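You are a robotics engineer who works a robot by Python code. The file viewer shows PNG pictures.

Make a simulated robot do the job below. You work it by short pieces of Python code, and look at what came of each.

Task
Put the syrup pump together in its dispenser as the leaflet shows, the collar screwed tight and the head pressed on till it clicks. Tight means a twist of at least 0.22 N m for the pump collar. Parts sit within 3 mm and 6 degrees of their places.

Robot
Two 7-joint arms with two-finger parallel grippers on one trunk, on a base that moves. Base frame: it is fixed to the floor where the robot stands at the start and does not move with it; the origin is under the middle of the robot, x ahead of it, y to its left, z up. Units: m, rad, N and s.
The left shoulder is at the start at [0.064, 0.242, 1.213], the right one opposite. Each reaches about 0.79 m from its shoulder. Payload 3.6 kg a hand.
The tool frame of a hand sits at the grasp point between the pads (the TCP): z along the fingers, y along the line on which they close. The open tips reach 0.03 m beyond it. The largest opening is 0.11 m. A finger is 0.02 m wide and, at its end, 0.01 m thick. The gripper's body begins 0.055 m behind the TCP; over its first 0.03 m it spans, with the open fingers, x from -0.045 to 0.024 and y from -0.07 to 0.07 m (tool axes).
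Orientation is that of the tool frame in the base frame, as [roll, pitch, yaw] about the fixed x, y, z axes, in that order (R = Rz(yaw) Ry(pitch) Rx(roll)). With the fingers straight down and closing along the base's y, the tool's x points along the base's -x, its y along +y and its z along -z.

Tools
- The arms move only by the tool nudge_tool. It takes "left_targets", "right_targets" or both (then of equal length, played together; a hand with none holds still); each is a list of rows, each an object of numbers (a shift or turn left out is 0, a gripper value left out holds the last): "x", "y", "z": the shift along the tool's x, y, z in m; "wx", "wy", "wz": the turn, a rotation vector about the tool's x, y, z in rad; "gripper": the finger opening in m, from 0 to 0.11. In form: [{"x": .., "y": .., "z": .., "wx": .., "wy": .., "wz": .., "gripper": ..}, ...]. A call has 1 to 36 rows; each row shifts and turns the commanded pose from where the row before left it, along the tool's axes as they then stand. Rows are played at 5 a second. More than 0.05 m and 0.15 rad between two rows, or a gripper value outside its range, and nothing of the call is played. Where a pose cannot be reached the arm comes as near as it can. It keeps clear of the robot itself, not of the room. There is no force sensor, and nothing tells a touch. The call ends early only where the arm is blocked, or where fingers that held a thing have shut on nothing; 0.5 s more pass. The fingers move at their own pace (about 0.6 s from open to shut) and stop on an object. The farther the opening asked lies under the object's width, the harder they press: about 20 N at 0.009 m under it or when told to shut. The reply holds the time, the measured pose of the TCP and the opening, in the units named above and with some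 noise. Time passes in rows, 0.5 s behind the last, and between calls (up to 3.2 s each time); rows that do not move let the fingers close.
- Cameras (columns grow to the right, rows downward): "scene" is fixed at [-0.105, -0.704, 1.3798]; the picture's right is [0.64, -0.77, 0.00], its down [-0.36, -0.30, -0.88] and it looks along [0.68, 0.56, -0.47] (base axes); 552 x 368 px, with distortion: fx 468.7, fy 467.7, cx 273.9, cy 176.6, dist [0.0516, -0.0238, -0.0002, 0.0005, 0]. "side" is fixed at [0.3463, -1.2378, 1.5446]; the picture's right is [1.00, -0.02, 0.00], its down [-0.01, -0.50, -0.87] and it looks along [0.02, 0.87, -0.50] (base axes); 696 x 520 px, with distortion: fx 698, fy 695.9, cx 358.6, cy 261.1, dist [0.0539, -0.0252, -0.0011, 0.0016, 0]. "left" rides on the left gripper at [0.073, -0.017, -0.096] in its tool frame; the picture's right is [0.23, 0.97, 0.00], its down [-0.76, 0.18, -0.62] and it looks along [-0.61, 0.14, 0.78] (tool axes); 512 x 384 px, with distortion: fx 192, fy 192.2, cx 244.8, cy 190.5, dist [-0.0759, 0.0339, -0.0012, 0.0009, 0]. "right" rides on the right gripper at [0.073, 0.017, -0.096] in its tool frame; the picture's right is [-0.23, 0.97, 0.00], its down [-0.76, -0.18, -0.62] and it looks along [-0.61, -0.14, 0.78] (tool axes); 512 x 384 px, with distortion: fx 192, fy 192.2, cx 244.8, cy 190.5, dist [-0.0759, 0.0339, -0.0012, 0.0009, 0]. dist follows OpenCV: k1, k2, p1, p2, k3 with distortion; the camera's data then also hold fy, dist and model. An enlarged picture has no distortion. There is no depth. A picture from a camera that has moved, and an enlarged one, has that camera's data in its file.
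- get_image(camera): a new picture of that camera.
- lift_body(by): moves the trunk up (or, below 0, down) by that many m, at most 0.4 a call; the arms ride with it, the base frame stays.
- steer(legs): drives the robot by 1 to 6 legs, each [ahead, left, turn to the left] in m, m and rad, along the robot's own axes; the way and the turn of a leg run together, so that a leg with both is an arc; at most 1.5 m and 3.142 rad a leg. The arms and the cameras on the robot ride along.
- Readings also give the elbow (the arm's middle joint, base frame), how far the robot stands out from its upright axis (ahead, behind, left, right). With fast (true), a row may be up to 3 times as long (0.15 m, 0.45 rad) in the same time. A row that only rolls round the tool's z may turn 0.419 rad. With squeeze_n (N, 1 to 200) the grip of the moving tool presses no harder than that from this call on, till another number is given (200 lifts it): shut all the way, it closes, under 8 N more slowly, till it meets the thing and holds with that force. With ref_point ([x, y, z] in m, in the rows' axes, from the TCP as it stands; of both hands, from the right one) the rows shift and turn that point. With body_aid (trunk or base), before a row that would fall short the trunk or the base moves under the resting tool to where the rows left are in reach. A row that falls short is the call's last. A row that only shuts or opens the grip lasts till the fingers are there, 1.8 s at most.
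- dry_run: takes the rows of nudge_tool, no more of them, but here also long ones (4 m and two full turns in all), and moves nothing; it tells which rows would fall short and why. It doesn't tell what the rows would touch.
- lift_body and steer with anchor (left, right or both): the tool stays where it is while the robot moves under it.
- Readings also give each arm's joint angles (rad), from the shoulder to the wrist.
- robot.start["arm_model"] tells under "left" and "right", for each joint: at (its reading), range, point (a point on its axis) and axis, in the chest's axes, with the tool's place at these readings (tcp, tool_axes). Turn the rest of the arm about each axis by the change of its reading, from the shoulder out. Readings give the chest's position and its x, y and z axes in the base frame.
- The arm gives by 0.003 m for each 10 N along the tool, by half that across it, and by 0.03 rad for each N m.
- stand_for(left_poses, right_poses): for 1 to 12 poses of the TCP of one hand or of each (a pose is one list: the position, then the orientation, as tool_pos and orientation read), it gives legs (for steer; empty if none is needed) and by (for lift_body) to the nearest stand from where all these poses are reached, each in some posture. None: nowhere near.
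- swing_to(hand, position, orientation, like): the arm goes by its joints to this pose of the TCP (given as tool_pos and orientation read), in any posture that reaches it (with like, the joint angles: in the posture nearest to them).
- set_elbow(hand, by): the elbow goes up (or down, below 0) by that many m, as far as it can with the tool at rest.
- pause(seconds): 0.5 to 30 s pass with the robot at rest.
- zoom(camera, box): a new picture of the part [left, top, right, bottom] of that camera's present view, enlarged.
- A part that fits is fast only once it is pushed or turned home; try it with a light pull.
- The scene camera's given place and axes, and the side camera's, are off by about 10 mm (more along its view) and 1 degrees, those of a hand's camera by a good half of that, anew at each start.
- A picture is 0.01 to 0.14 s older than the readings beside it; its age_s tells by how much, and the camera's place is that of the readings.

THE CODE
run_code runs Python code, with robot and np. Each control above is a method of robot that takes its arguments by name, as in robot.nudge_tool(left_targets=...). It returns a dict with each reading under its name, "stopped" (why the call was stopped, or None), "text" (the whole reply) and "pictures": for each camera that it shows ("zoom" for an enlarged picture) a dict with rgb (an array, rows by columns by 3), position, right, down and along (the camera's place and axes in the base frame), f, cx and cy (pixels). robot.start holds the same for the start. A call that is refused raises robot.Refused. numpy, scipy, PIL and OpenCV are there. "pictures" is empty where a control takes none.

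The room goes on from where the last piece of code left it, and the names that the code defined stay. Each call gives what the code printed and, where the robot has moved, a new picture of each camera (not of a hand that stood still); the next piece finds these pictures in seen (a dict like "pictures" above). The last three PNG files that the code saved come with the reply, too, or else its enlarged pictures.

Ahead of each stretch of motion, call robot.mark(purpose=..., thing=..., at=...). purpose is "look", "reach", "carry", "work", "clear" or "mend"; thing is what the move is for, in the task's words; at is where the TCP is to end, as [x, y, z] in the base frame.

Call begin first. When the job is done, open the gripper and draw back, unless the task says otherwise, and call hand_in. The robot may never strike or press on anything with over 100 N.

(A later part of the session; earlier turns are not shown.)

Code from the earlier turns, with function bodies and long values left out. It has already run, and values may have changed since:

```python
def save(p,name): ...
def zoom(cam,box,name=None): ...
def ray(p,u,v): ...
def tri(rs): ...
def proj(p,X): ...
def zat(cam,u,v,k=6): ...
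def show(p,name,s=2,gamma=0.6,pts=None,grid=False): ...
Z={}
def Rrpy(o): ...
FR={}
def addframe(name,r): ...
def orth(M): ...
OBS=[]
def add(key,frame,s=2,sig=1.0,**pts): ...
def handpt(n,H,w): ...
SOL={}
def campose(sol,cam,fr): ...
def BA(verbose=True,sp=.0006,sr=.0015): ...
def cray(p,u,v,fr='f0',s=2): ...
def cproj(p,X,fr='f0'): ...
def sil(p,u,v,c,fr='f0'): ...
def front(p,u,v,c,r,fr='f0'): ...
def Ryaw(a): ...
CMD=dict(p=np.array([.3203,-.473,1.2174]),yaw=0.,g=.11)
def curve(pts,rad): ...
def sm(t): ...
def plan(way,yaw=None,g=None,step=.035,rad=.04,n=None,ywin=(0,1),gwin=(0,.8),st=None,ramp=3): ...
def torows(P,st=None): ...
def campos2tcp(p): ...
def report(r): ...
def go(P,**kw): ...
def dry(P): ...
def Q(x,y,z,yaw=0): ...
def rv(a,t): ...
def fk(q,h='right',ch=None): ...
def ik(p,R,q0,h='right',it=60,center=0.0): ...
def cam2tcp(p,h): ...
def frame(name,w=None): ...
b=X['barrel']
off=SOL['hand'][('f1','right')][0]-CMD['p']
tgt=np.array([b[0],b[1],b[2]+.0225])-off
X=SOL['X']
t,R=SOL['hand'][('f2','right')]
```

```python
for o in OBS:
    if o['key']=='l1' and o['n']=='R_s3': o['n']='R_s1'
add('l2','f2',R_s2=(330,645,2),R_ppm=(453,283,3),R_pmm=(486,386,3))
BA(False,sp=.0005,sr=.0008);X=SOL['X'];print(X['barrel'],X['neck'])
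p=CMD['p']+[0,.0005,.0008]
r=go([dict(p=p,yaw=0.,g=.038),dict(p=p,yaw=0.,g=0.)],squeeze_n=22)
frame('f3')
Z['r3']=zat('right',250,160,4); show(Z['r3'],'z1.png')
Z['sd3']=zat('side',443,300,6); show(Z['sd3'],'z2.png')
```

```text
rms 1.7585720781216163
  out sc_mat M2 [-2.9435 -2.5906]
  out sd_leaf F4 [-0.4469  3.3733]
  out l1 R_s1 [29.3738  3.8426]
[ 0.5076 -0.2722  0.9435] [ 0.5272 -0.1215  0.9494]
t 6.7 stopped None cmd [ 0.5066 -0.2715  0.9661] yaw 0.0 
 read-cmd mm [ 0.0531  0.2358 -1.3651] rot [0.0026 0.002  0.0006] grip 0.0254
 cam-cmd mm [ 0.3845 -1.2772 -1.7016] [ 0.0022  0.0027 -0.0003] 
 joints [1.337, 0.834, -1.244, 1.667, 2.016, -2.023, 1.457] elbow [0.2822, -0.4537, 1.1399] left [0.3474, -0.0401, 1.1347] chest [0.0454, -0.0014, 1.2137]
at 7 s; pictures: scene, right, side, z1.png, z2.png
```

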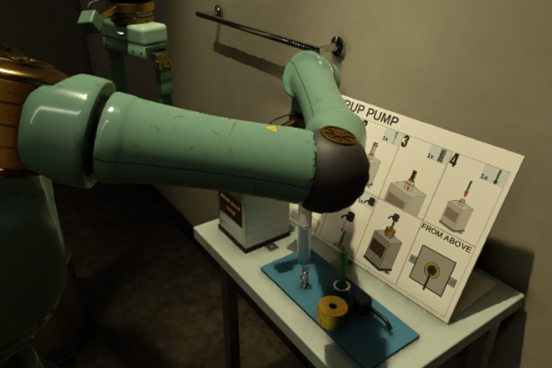

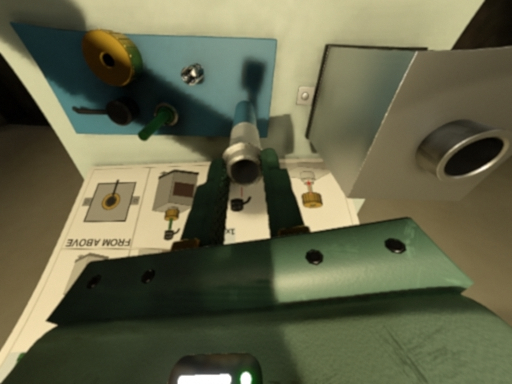

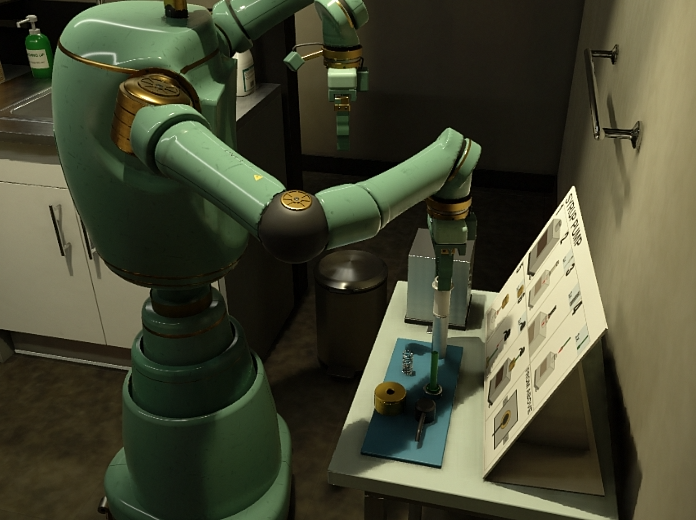

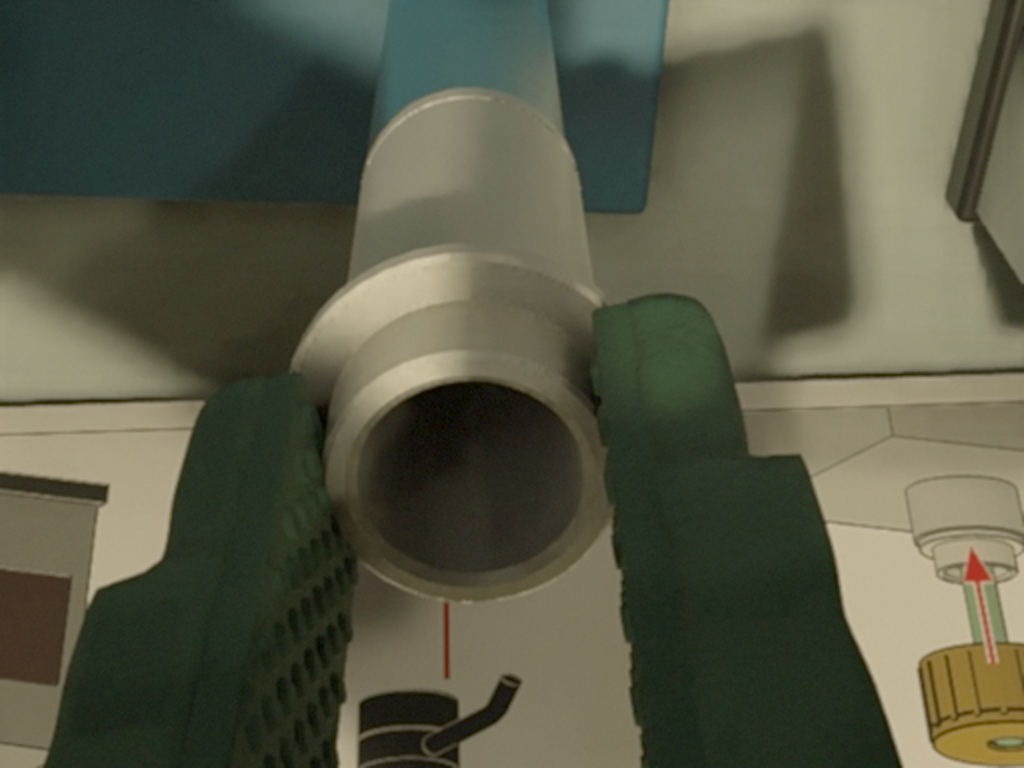

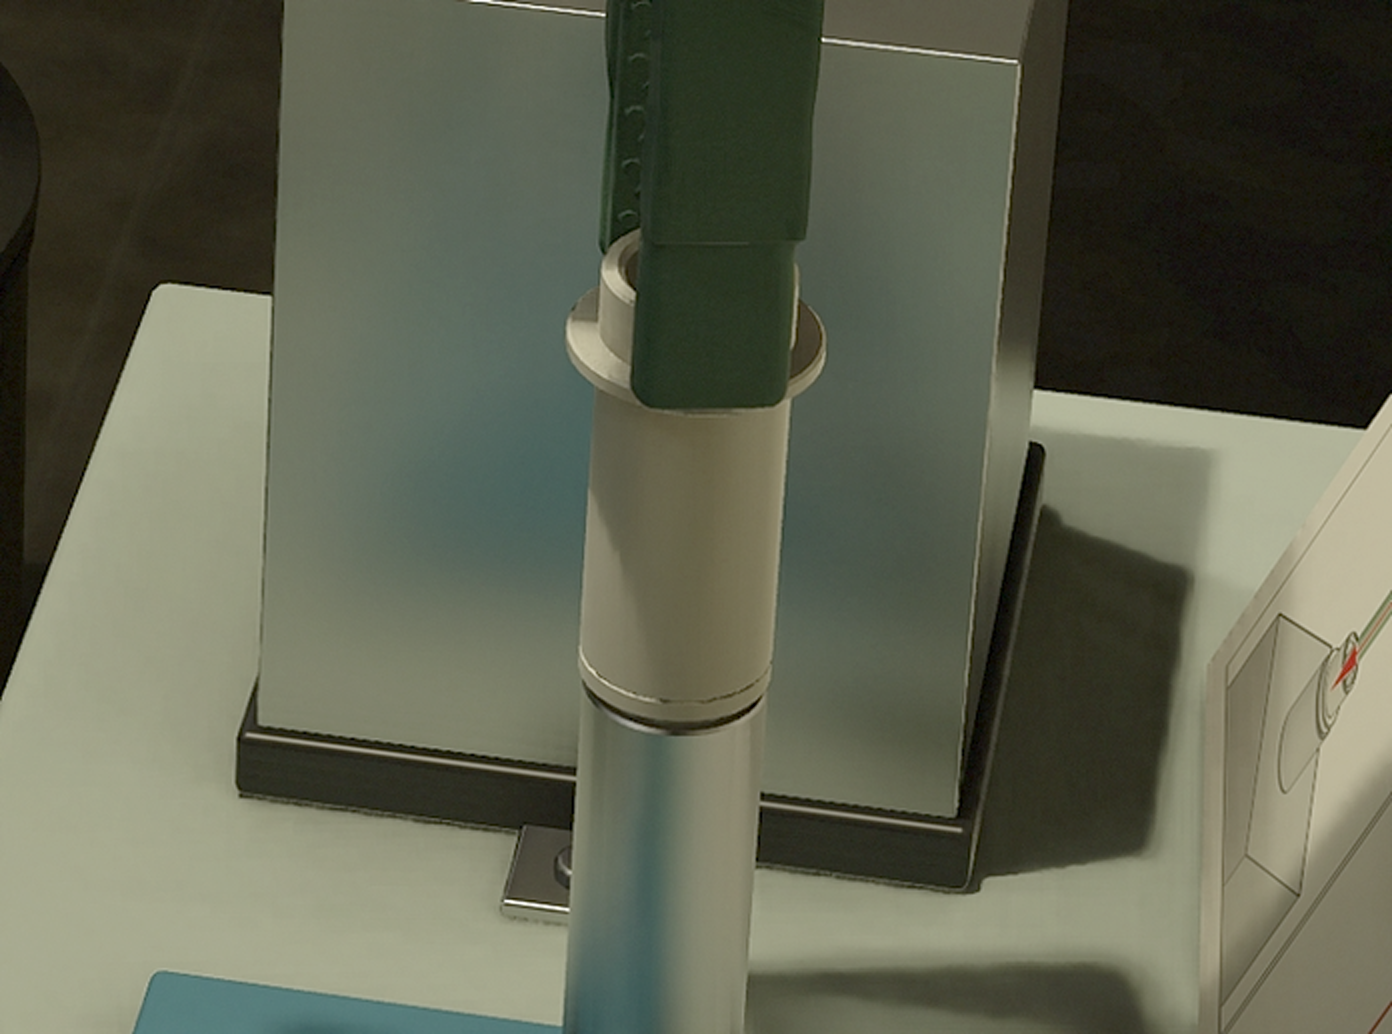

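```python
for o in OBS:
    if o['key']=='l1' and o['n']=='R_s1': o['n']='R_s2'
BA(False,sp=.0005,sr=.0008);X=SOL['X'];nk=X['neck'].copy();print(nk)
off=np.array([.0006,-.0008,0])
p0=CMD['p'].copy();t1=np.array([nk[0],nk[1],1.135])-off
P=plan([[p0[0],p0[1],1.14],[t1[0],t1[1]-.03,1.143],t1],rad=[.065,.025],step=.028,ramp=4)
print(len(P),dry(P))
robot.mark(purpose='carry',thing='pump barrel',at=[float(nk[0]),float(nk[1]),.983])
r=go(P)
frame('f4')
Z['r4']=zat('right',250,135,4); show(Z['r4'],'z1.png')
Z['sd4']=zat('side',445,195,4.5); show(Z['sd4'],'z2.png')
Z['l4']=zat('left',178,198,6); show(Z['l4'],'z3.png')
```

```text
rms 0.5051722792884771
  out sc_mat M2 [-2.937 -2.554]
  out sd_leaf F4 [-0.4352  3.3912]
[ 0.5272 -0.1214  0.9494]
16 every row is in reach
t 10.3 stopped None cmd [ 0.5266 -0.1206  1.135 ] yaw 0.0 
 read-cmd mm [-1.0228 -0.0541  0.5   ] rot [0.0006 0.002  0.0006] grip 0.0254
 cam-cmd mm [ 0.6315 -1.6227  0.7072] [0.0022 0.0008 0.0017] 
 joints [1.822, 0.431, -1.4, 1.44, 2.485, -2.272, 1.852] elbow [0.3553, -0.3453, 1.2577] left [0.3475, -0.0399, 1.1346] chest [0.0451, 0.0007, 1.2158]
at 10 s; pictures: scene, right, side, z1.png, z2.png, z3.png
```

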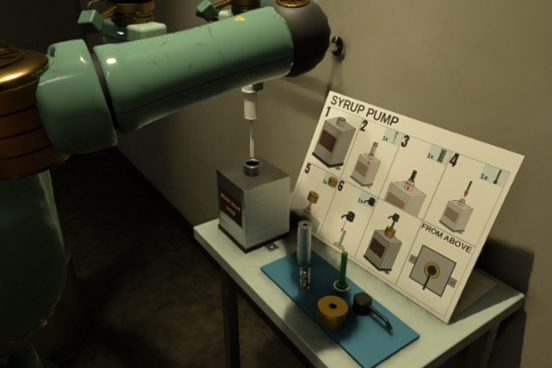

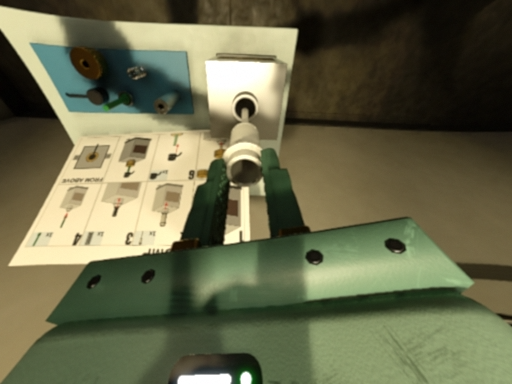

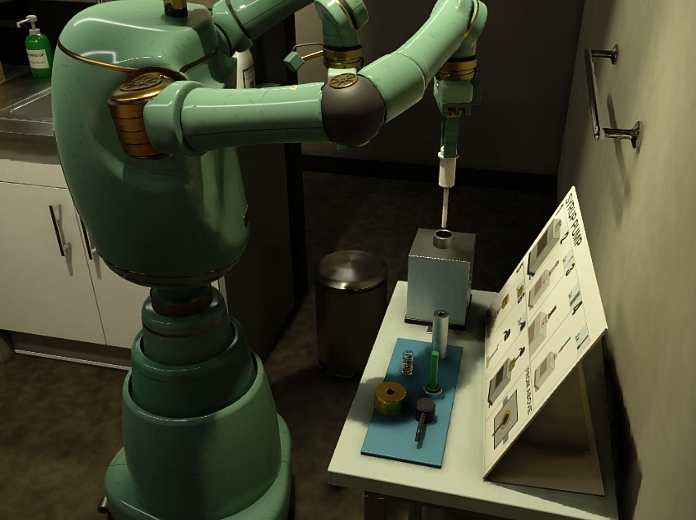

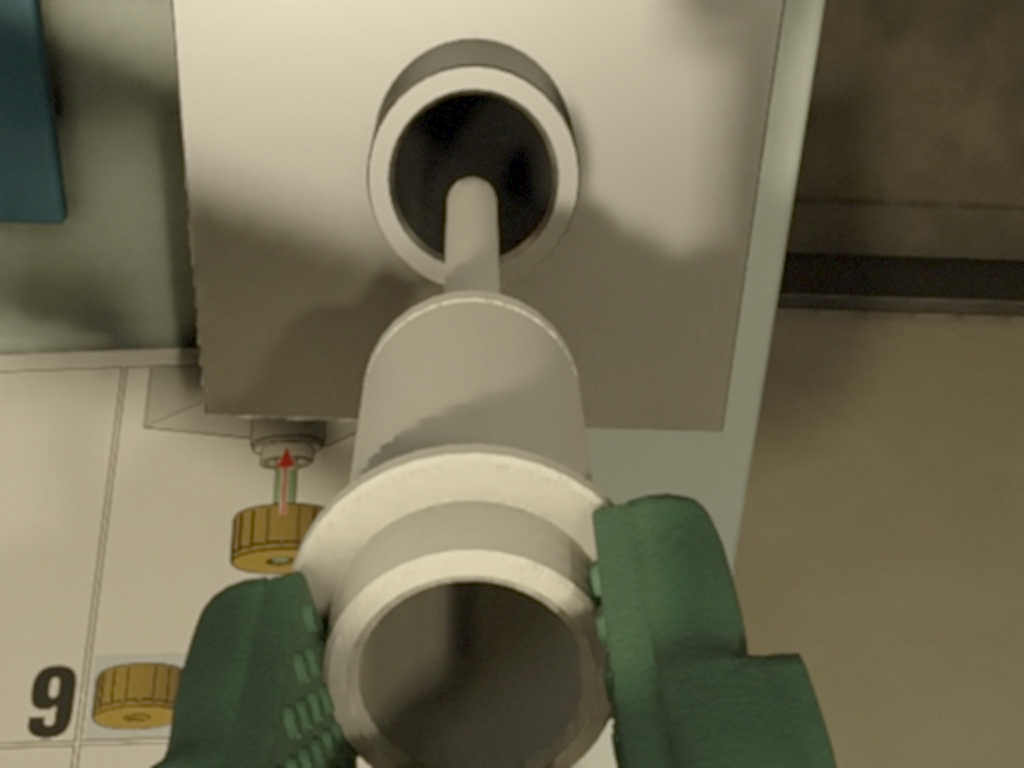

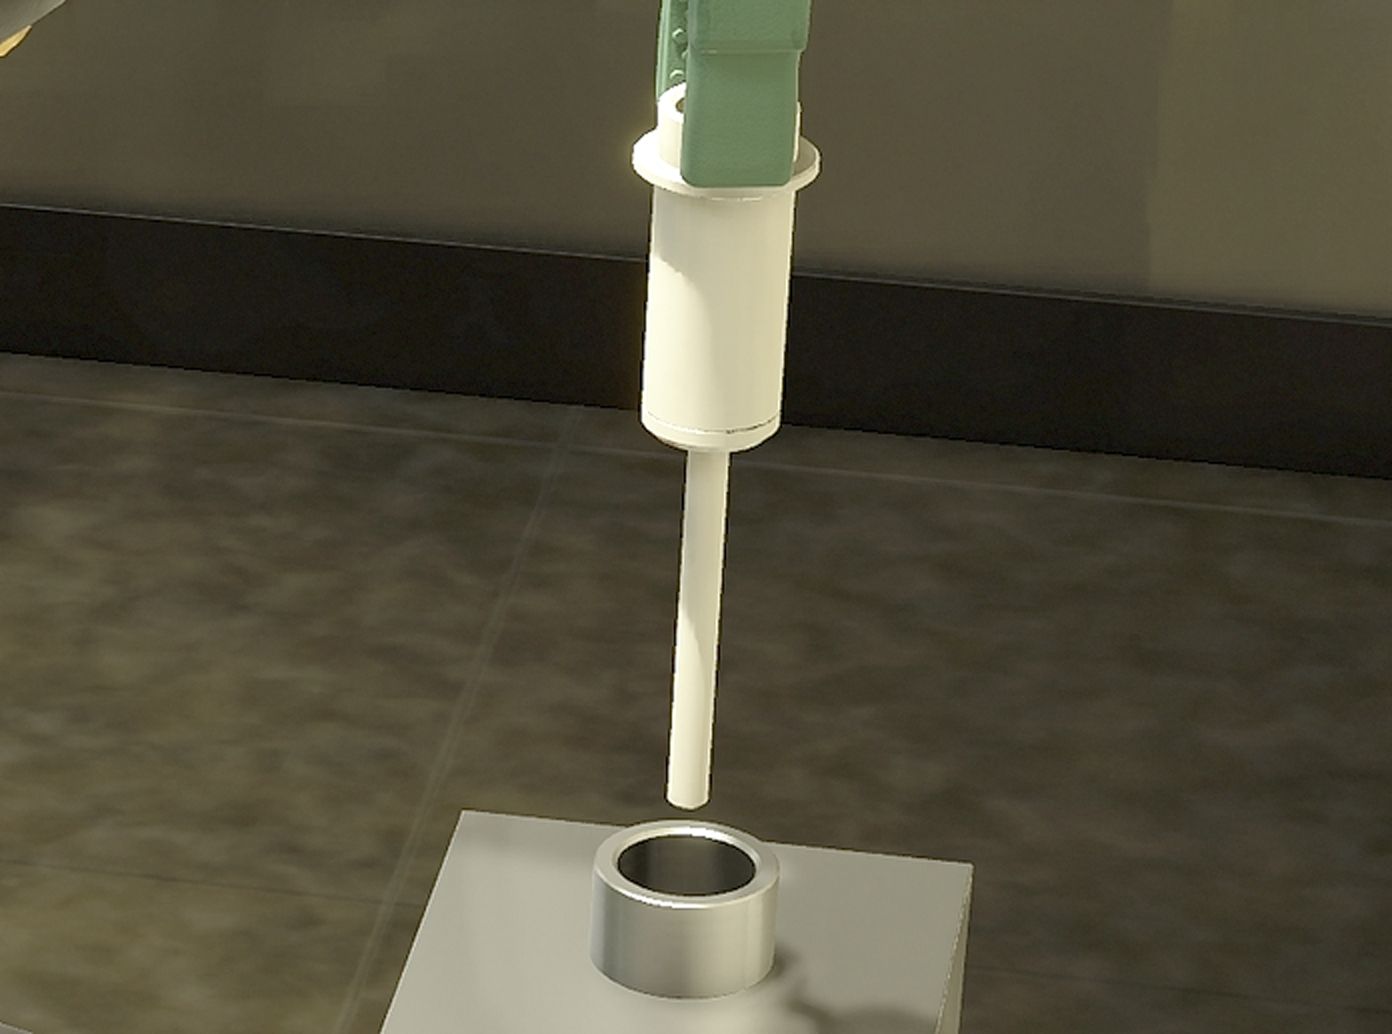

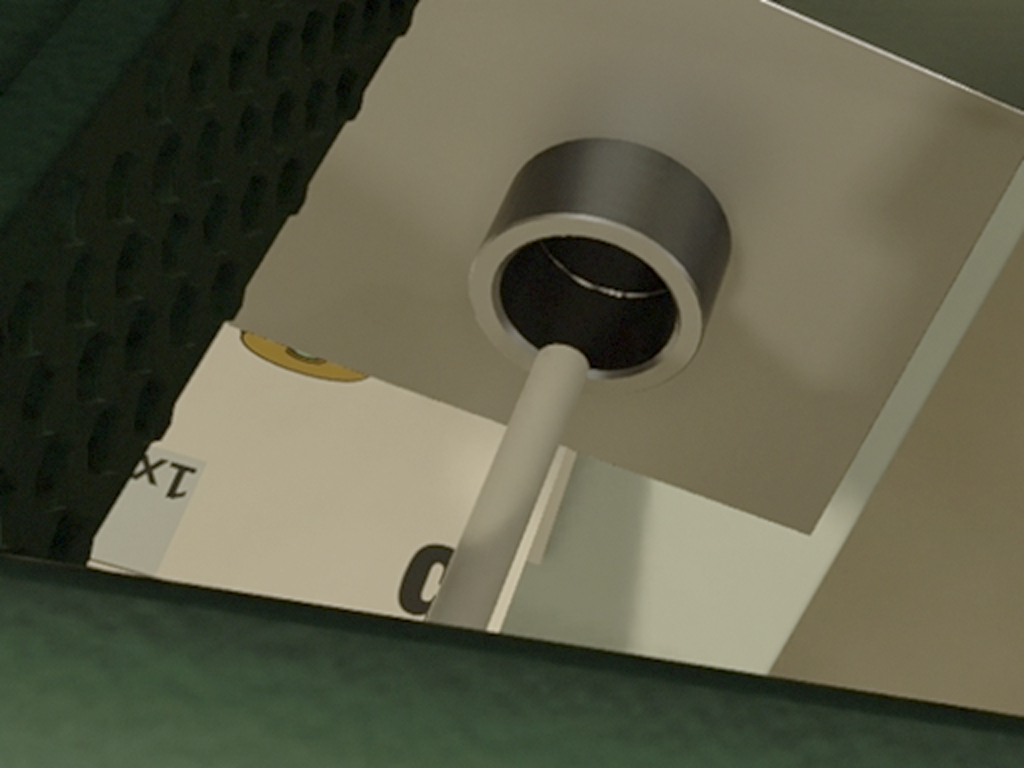

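```python
add('r4','f4',neck=(473,176),C=(205,413),D=(723,430))
add('sd4','f4',neck=(686,864),A=(462,811),D=(974,864))
BA(False,sp=.0005,sr=.0008);X=SOL['X'];nk=X['neck'].copy();print(nk,SOL['hand'][('f4','right')][0]-CMD['p'])
p=Z['sd4']
print('side',sil(p,633,157,nk),sil(p,821,160,nk),sil(p,642,415,nk),sil(p,780,418,nk),sil(p,667,797,nk),sil(p,709,798,nk),'neck',sil(p,593,864,nk),sil(p,779,866,nk))
p=Z['r4']
print('right',sil(p,366,380,nk,'f4'),sil(p,578,380,nk,'f4'),sil(p,447,200,nk,'f4'),sil(p,497,200,nk,'f4'),'neck',sil(p,368,176,nk,'f4'),sil(p,579,176,nk,'f4'))
Z['sc4']=zat('scene',252,130,4); show(Z['sc4'],'z1.png')
```

```text
rms 0.5019370137085661
  out sc_mat M2 [-2.9618 -2.5491]
  out sd_leaf F4 [-0.4323  3.3884]
[ 0.5274 -0.1215  0.9494] [ 0.0002 -0.0014  0.0006]
side (-18.79, 1.1033) (17.31, 1.1044) (-14.26, 1.0492) (12.84, 1.05) (-4.8, 0.9648) (3.73, 0.9651) neck (-19.12, 0.9486) (18.87, 0.9505)
right (13.68, 1.0486) (-13.17, 1.0485) (4.44, 0.9648) (-4.03, 0.9648) neck (18.11, 0.9655) (-18.2, 0.9663)
at 10 s; pictures: z1.png
```

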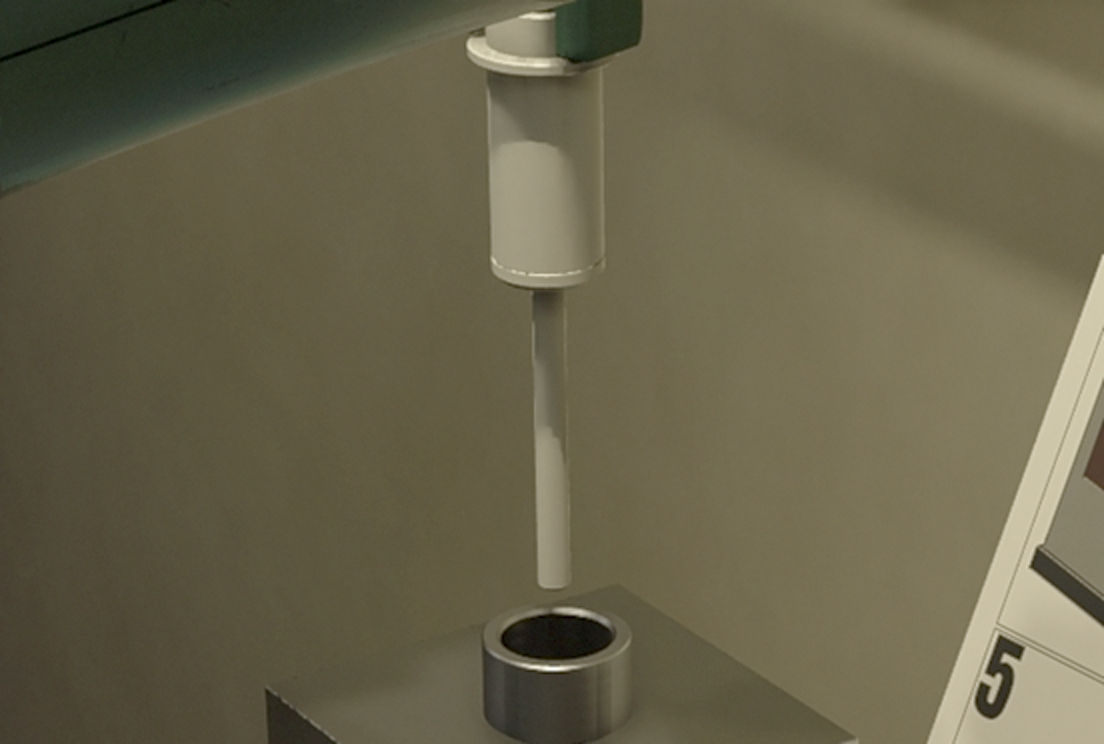

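```python
r=go(plan([CMD['p']+[.0004,0,-.0955]],step=.018))
frame('f5')
Z['r5']=zat('right',246,135,6); show(Z['r5'],'z1.png')
Z['sd5']=zat('side',443,222,6); show(Z['sd5'],'z2.png',gamma=.8)
Z['l5']=zat('left',180,196,6); show(Z['l5'],'z3.png')
```

```text
t 12.5 stopped None cmd [ 0.527  -0.1206  1.0395] yaw 0.0 
 read-cmd mm [ 0.3772 -0.0541  0.3   ] rot [0.0026 0.004  0.0006] grip 0.0254
 cam-cmd mm [-0.6819 -0.6684  0.105 ] [0.0018 0.0009 0.0015] 
 joints [1.593, 0.45, -1.365, 1.504, 2.211, -2.14, 1.78] elbow [0.3573, -0.3465, 1.1899] left [0.3476, -0.0399, 1.1346] chest [0.0451, -0.0015, 1.2146]
at 13 s; pictures: scene, right, side, z1.png, z2.png, z3.png
```

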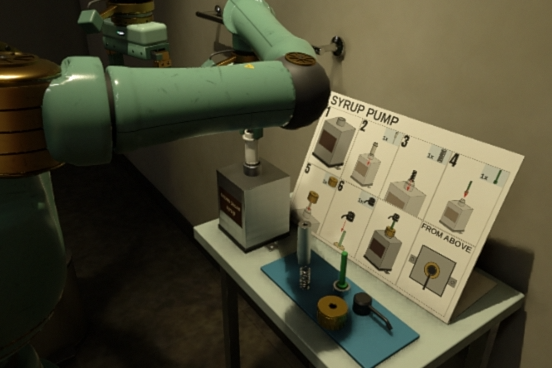

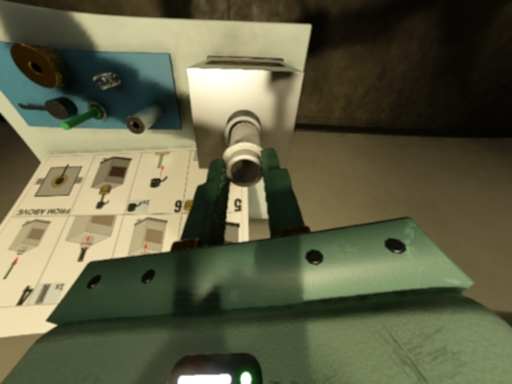

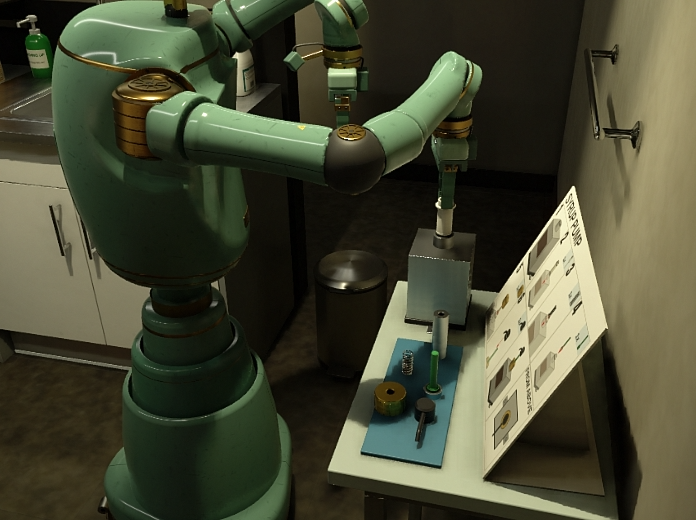

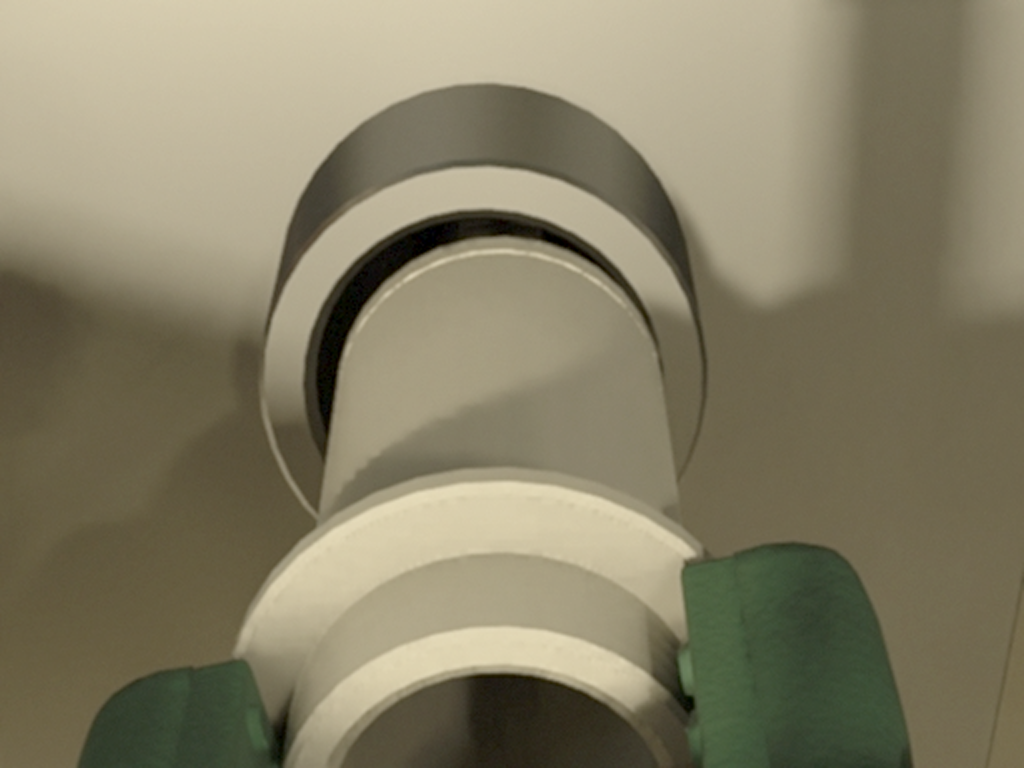

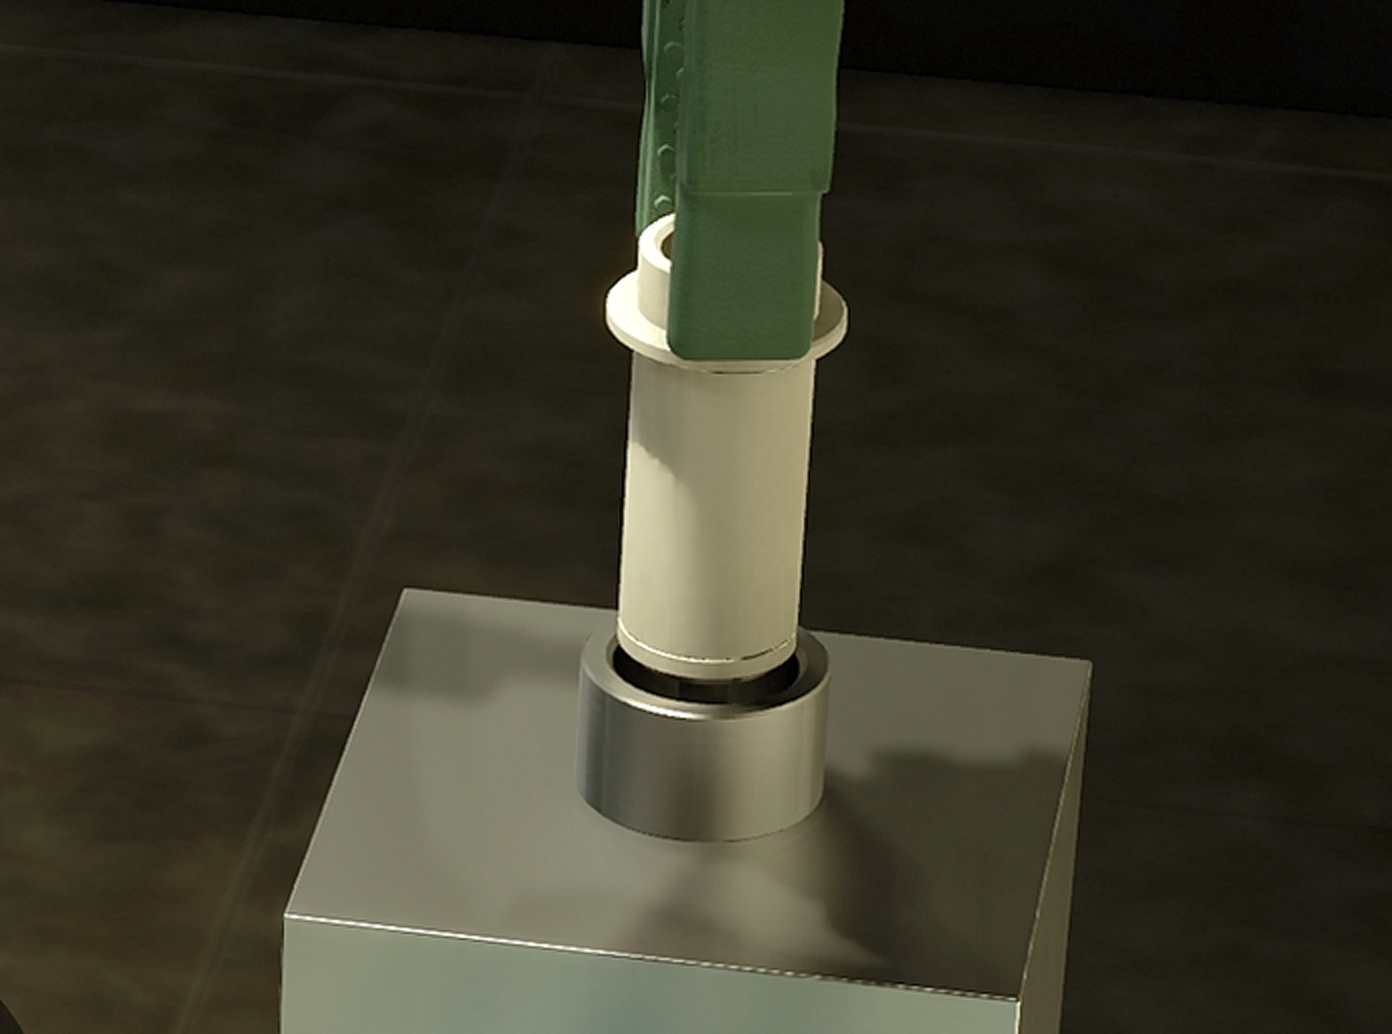

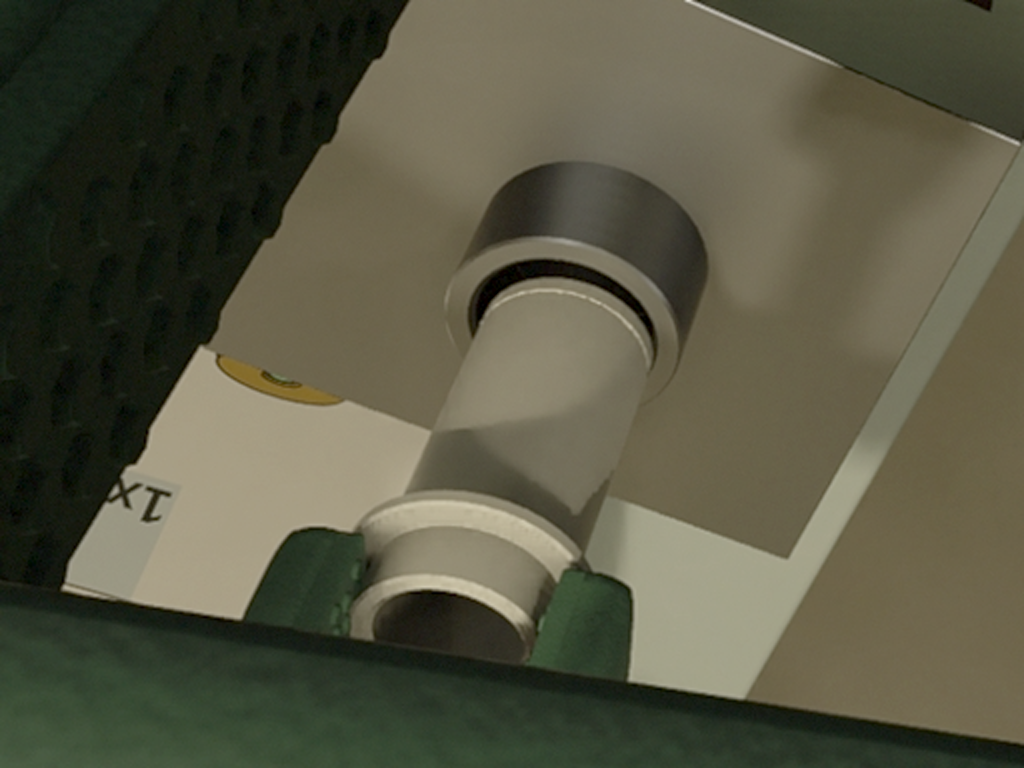

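```python
def steps(ds,g=None):
    p=CMD['p'].copy();P=[]
    for d in ds:
        p=p+np.array(d[:3])/1000;P.append(dict(p=p,yaw=CMD['yaw'],g=CMD['g'] if g is None else g))
    return P
def look3(tag,sdv=222,rv_=140):
    frame('f'+tag)
    Z['r'+tag]=zat('right',246,rv_,6); show(Z['r'+tag],'z1.png')
    Z['sd'+tag]=zat('side',443,sdv,6); show(Z['sd'+tag],'z2.png',gamma=.7)
    Z['l'+tag]=zat('left',180,196,6); show(Z['l'+tag],'z3.png')
r=go(steps([(-.4,-1.1,-1),(0,0,-2),(0,0,-2.5),(0,0,-2.5)]))
look3('6')
```

```text
t 13.9 stopped None cmd [ 0.5266 -0.1217  1.0315] yaw 0.0 
 read-cmd mm [0.3772 0.6459 0.8   ] rot [0.0026 0.004  0.0006] grip 0.0254
 cam-cmd mm [ 1.0695 -0.0997  1.3804] [0.0025 0.0024 0.0015] 
 joints [1.576, 0.452, -1.363, 1.506, 2.189, -2.126, 1.768] elbow [0.355, -0.3532, 1.1816] left [0.3476, -0.0399, 1.1346] chest [0.0452, -0.0015, 1.2146]
at 14 s; pictures: scene, right, side, z1.png, z2.png, z3.png
```

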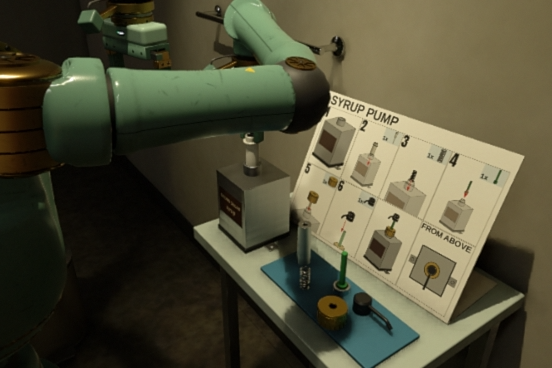

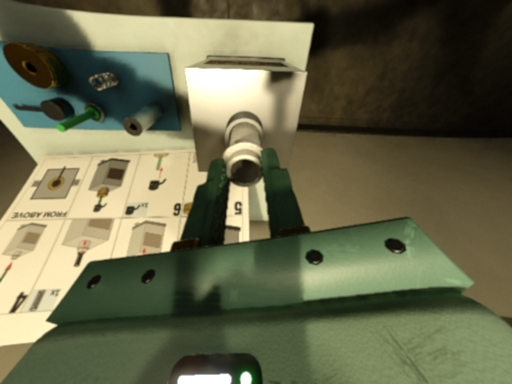

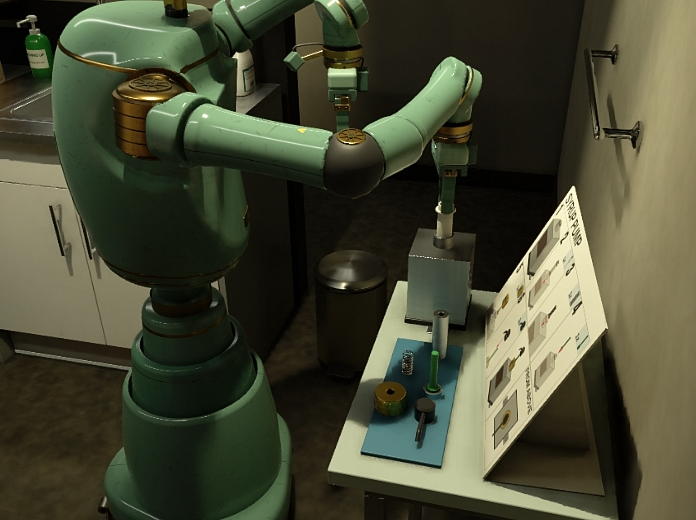

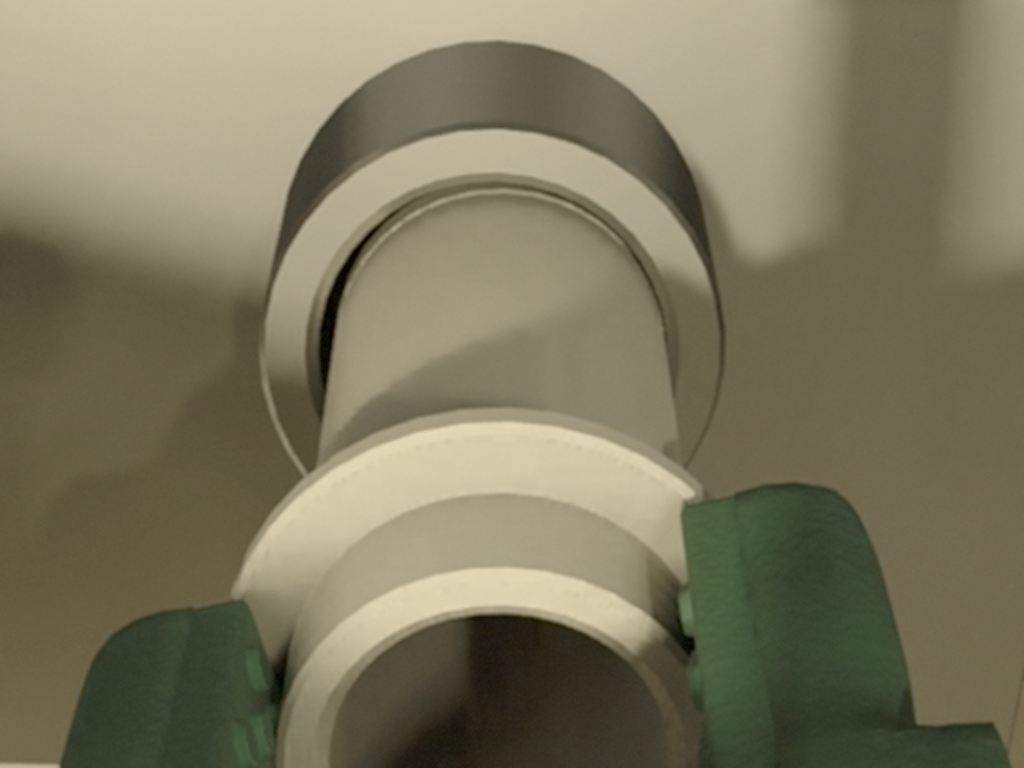

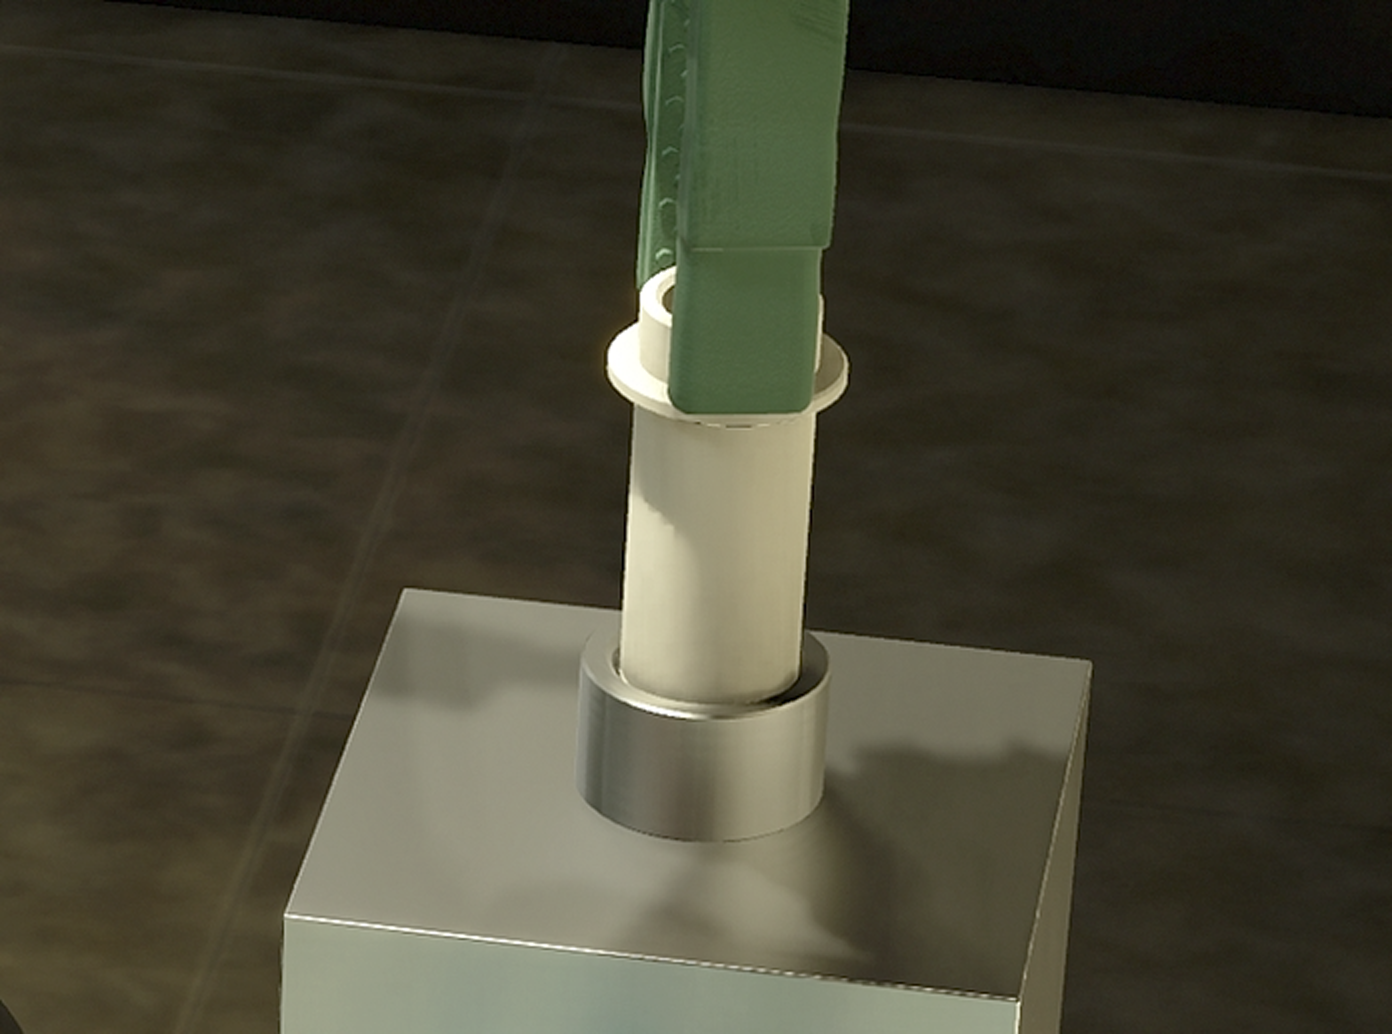

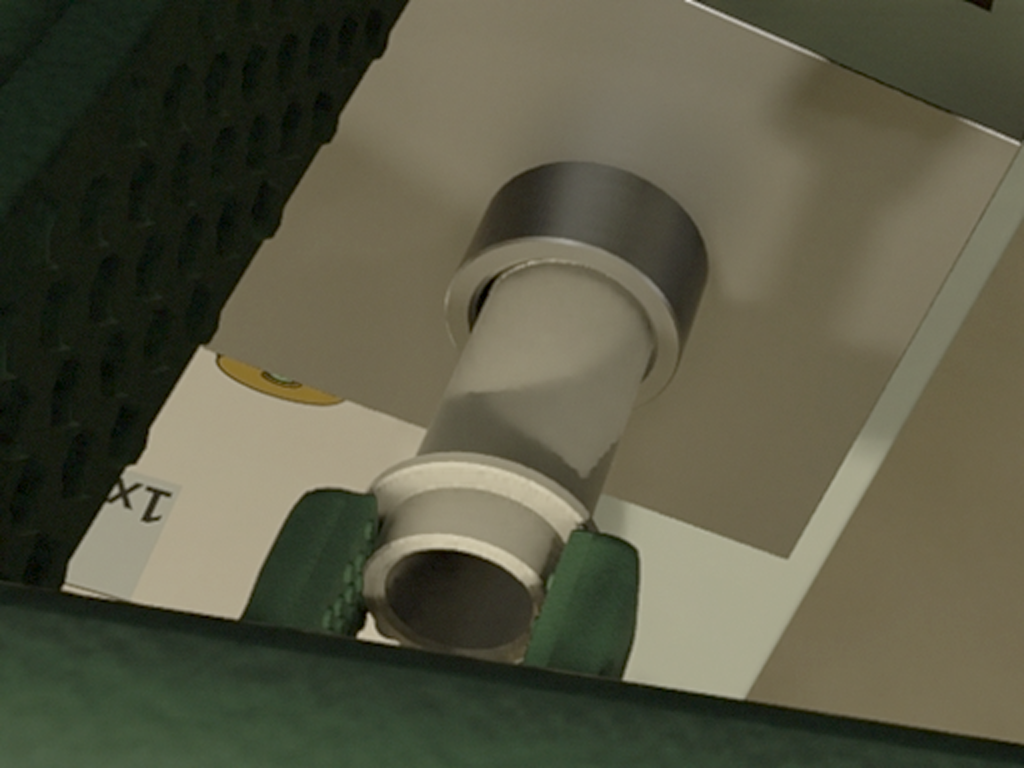

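```python
r=go(steps([(-.3,-.4,-4),(0,0,-8),(0,0,-10),(0,0,-10),(0,0,-8),(0,0,-5.5),(0,0,-3.5),(0,0,-2)]))
look3('7',rv_=160)
```

```text
t 15.7 stopped None cmd [ 0.5263 -0.1221  0.9805] yaw 0.0 
 read-cmd mm [ 0.3772 -0.9541  2.8   ] rot [0.0026 0.     0.0006] grip 0.0254
 cam-cmd mm [ 0.2896 -0.4972  5.1469] [0.0031 0.     0.0009] 
 joints [1.45, 0.452, -1.335, 1.508, 2.044, -2.068, 1.717] elbow [0.3514, -0.3531, 1.149] left [0.3472, -0.0386, 1.1346] chest [0.0444, 0.0001, 1.2159]
at 16 s; pictures: scene, right, side, z1.png, z2.png, z3.png
```

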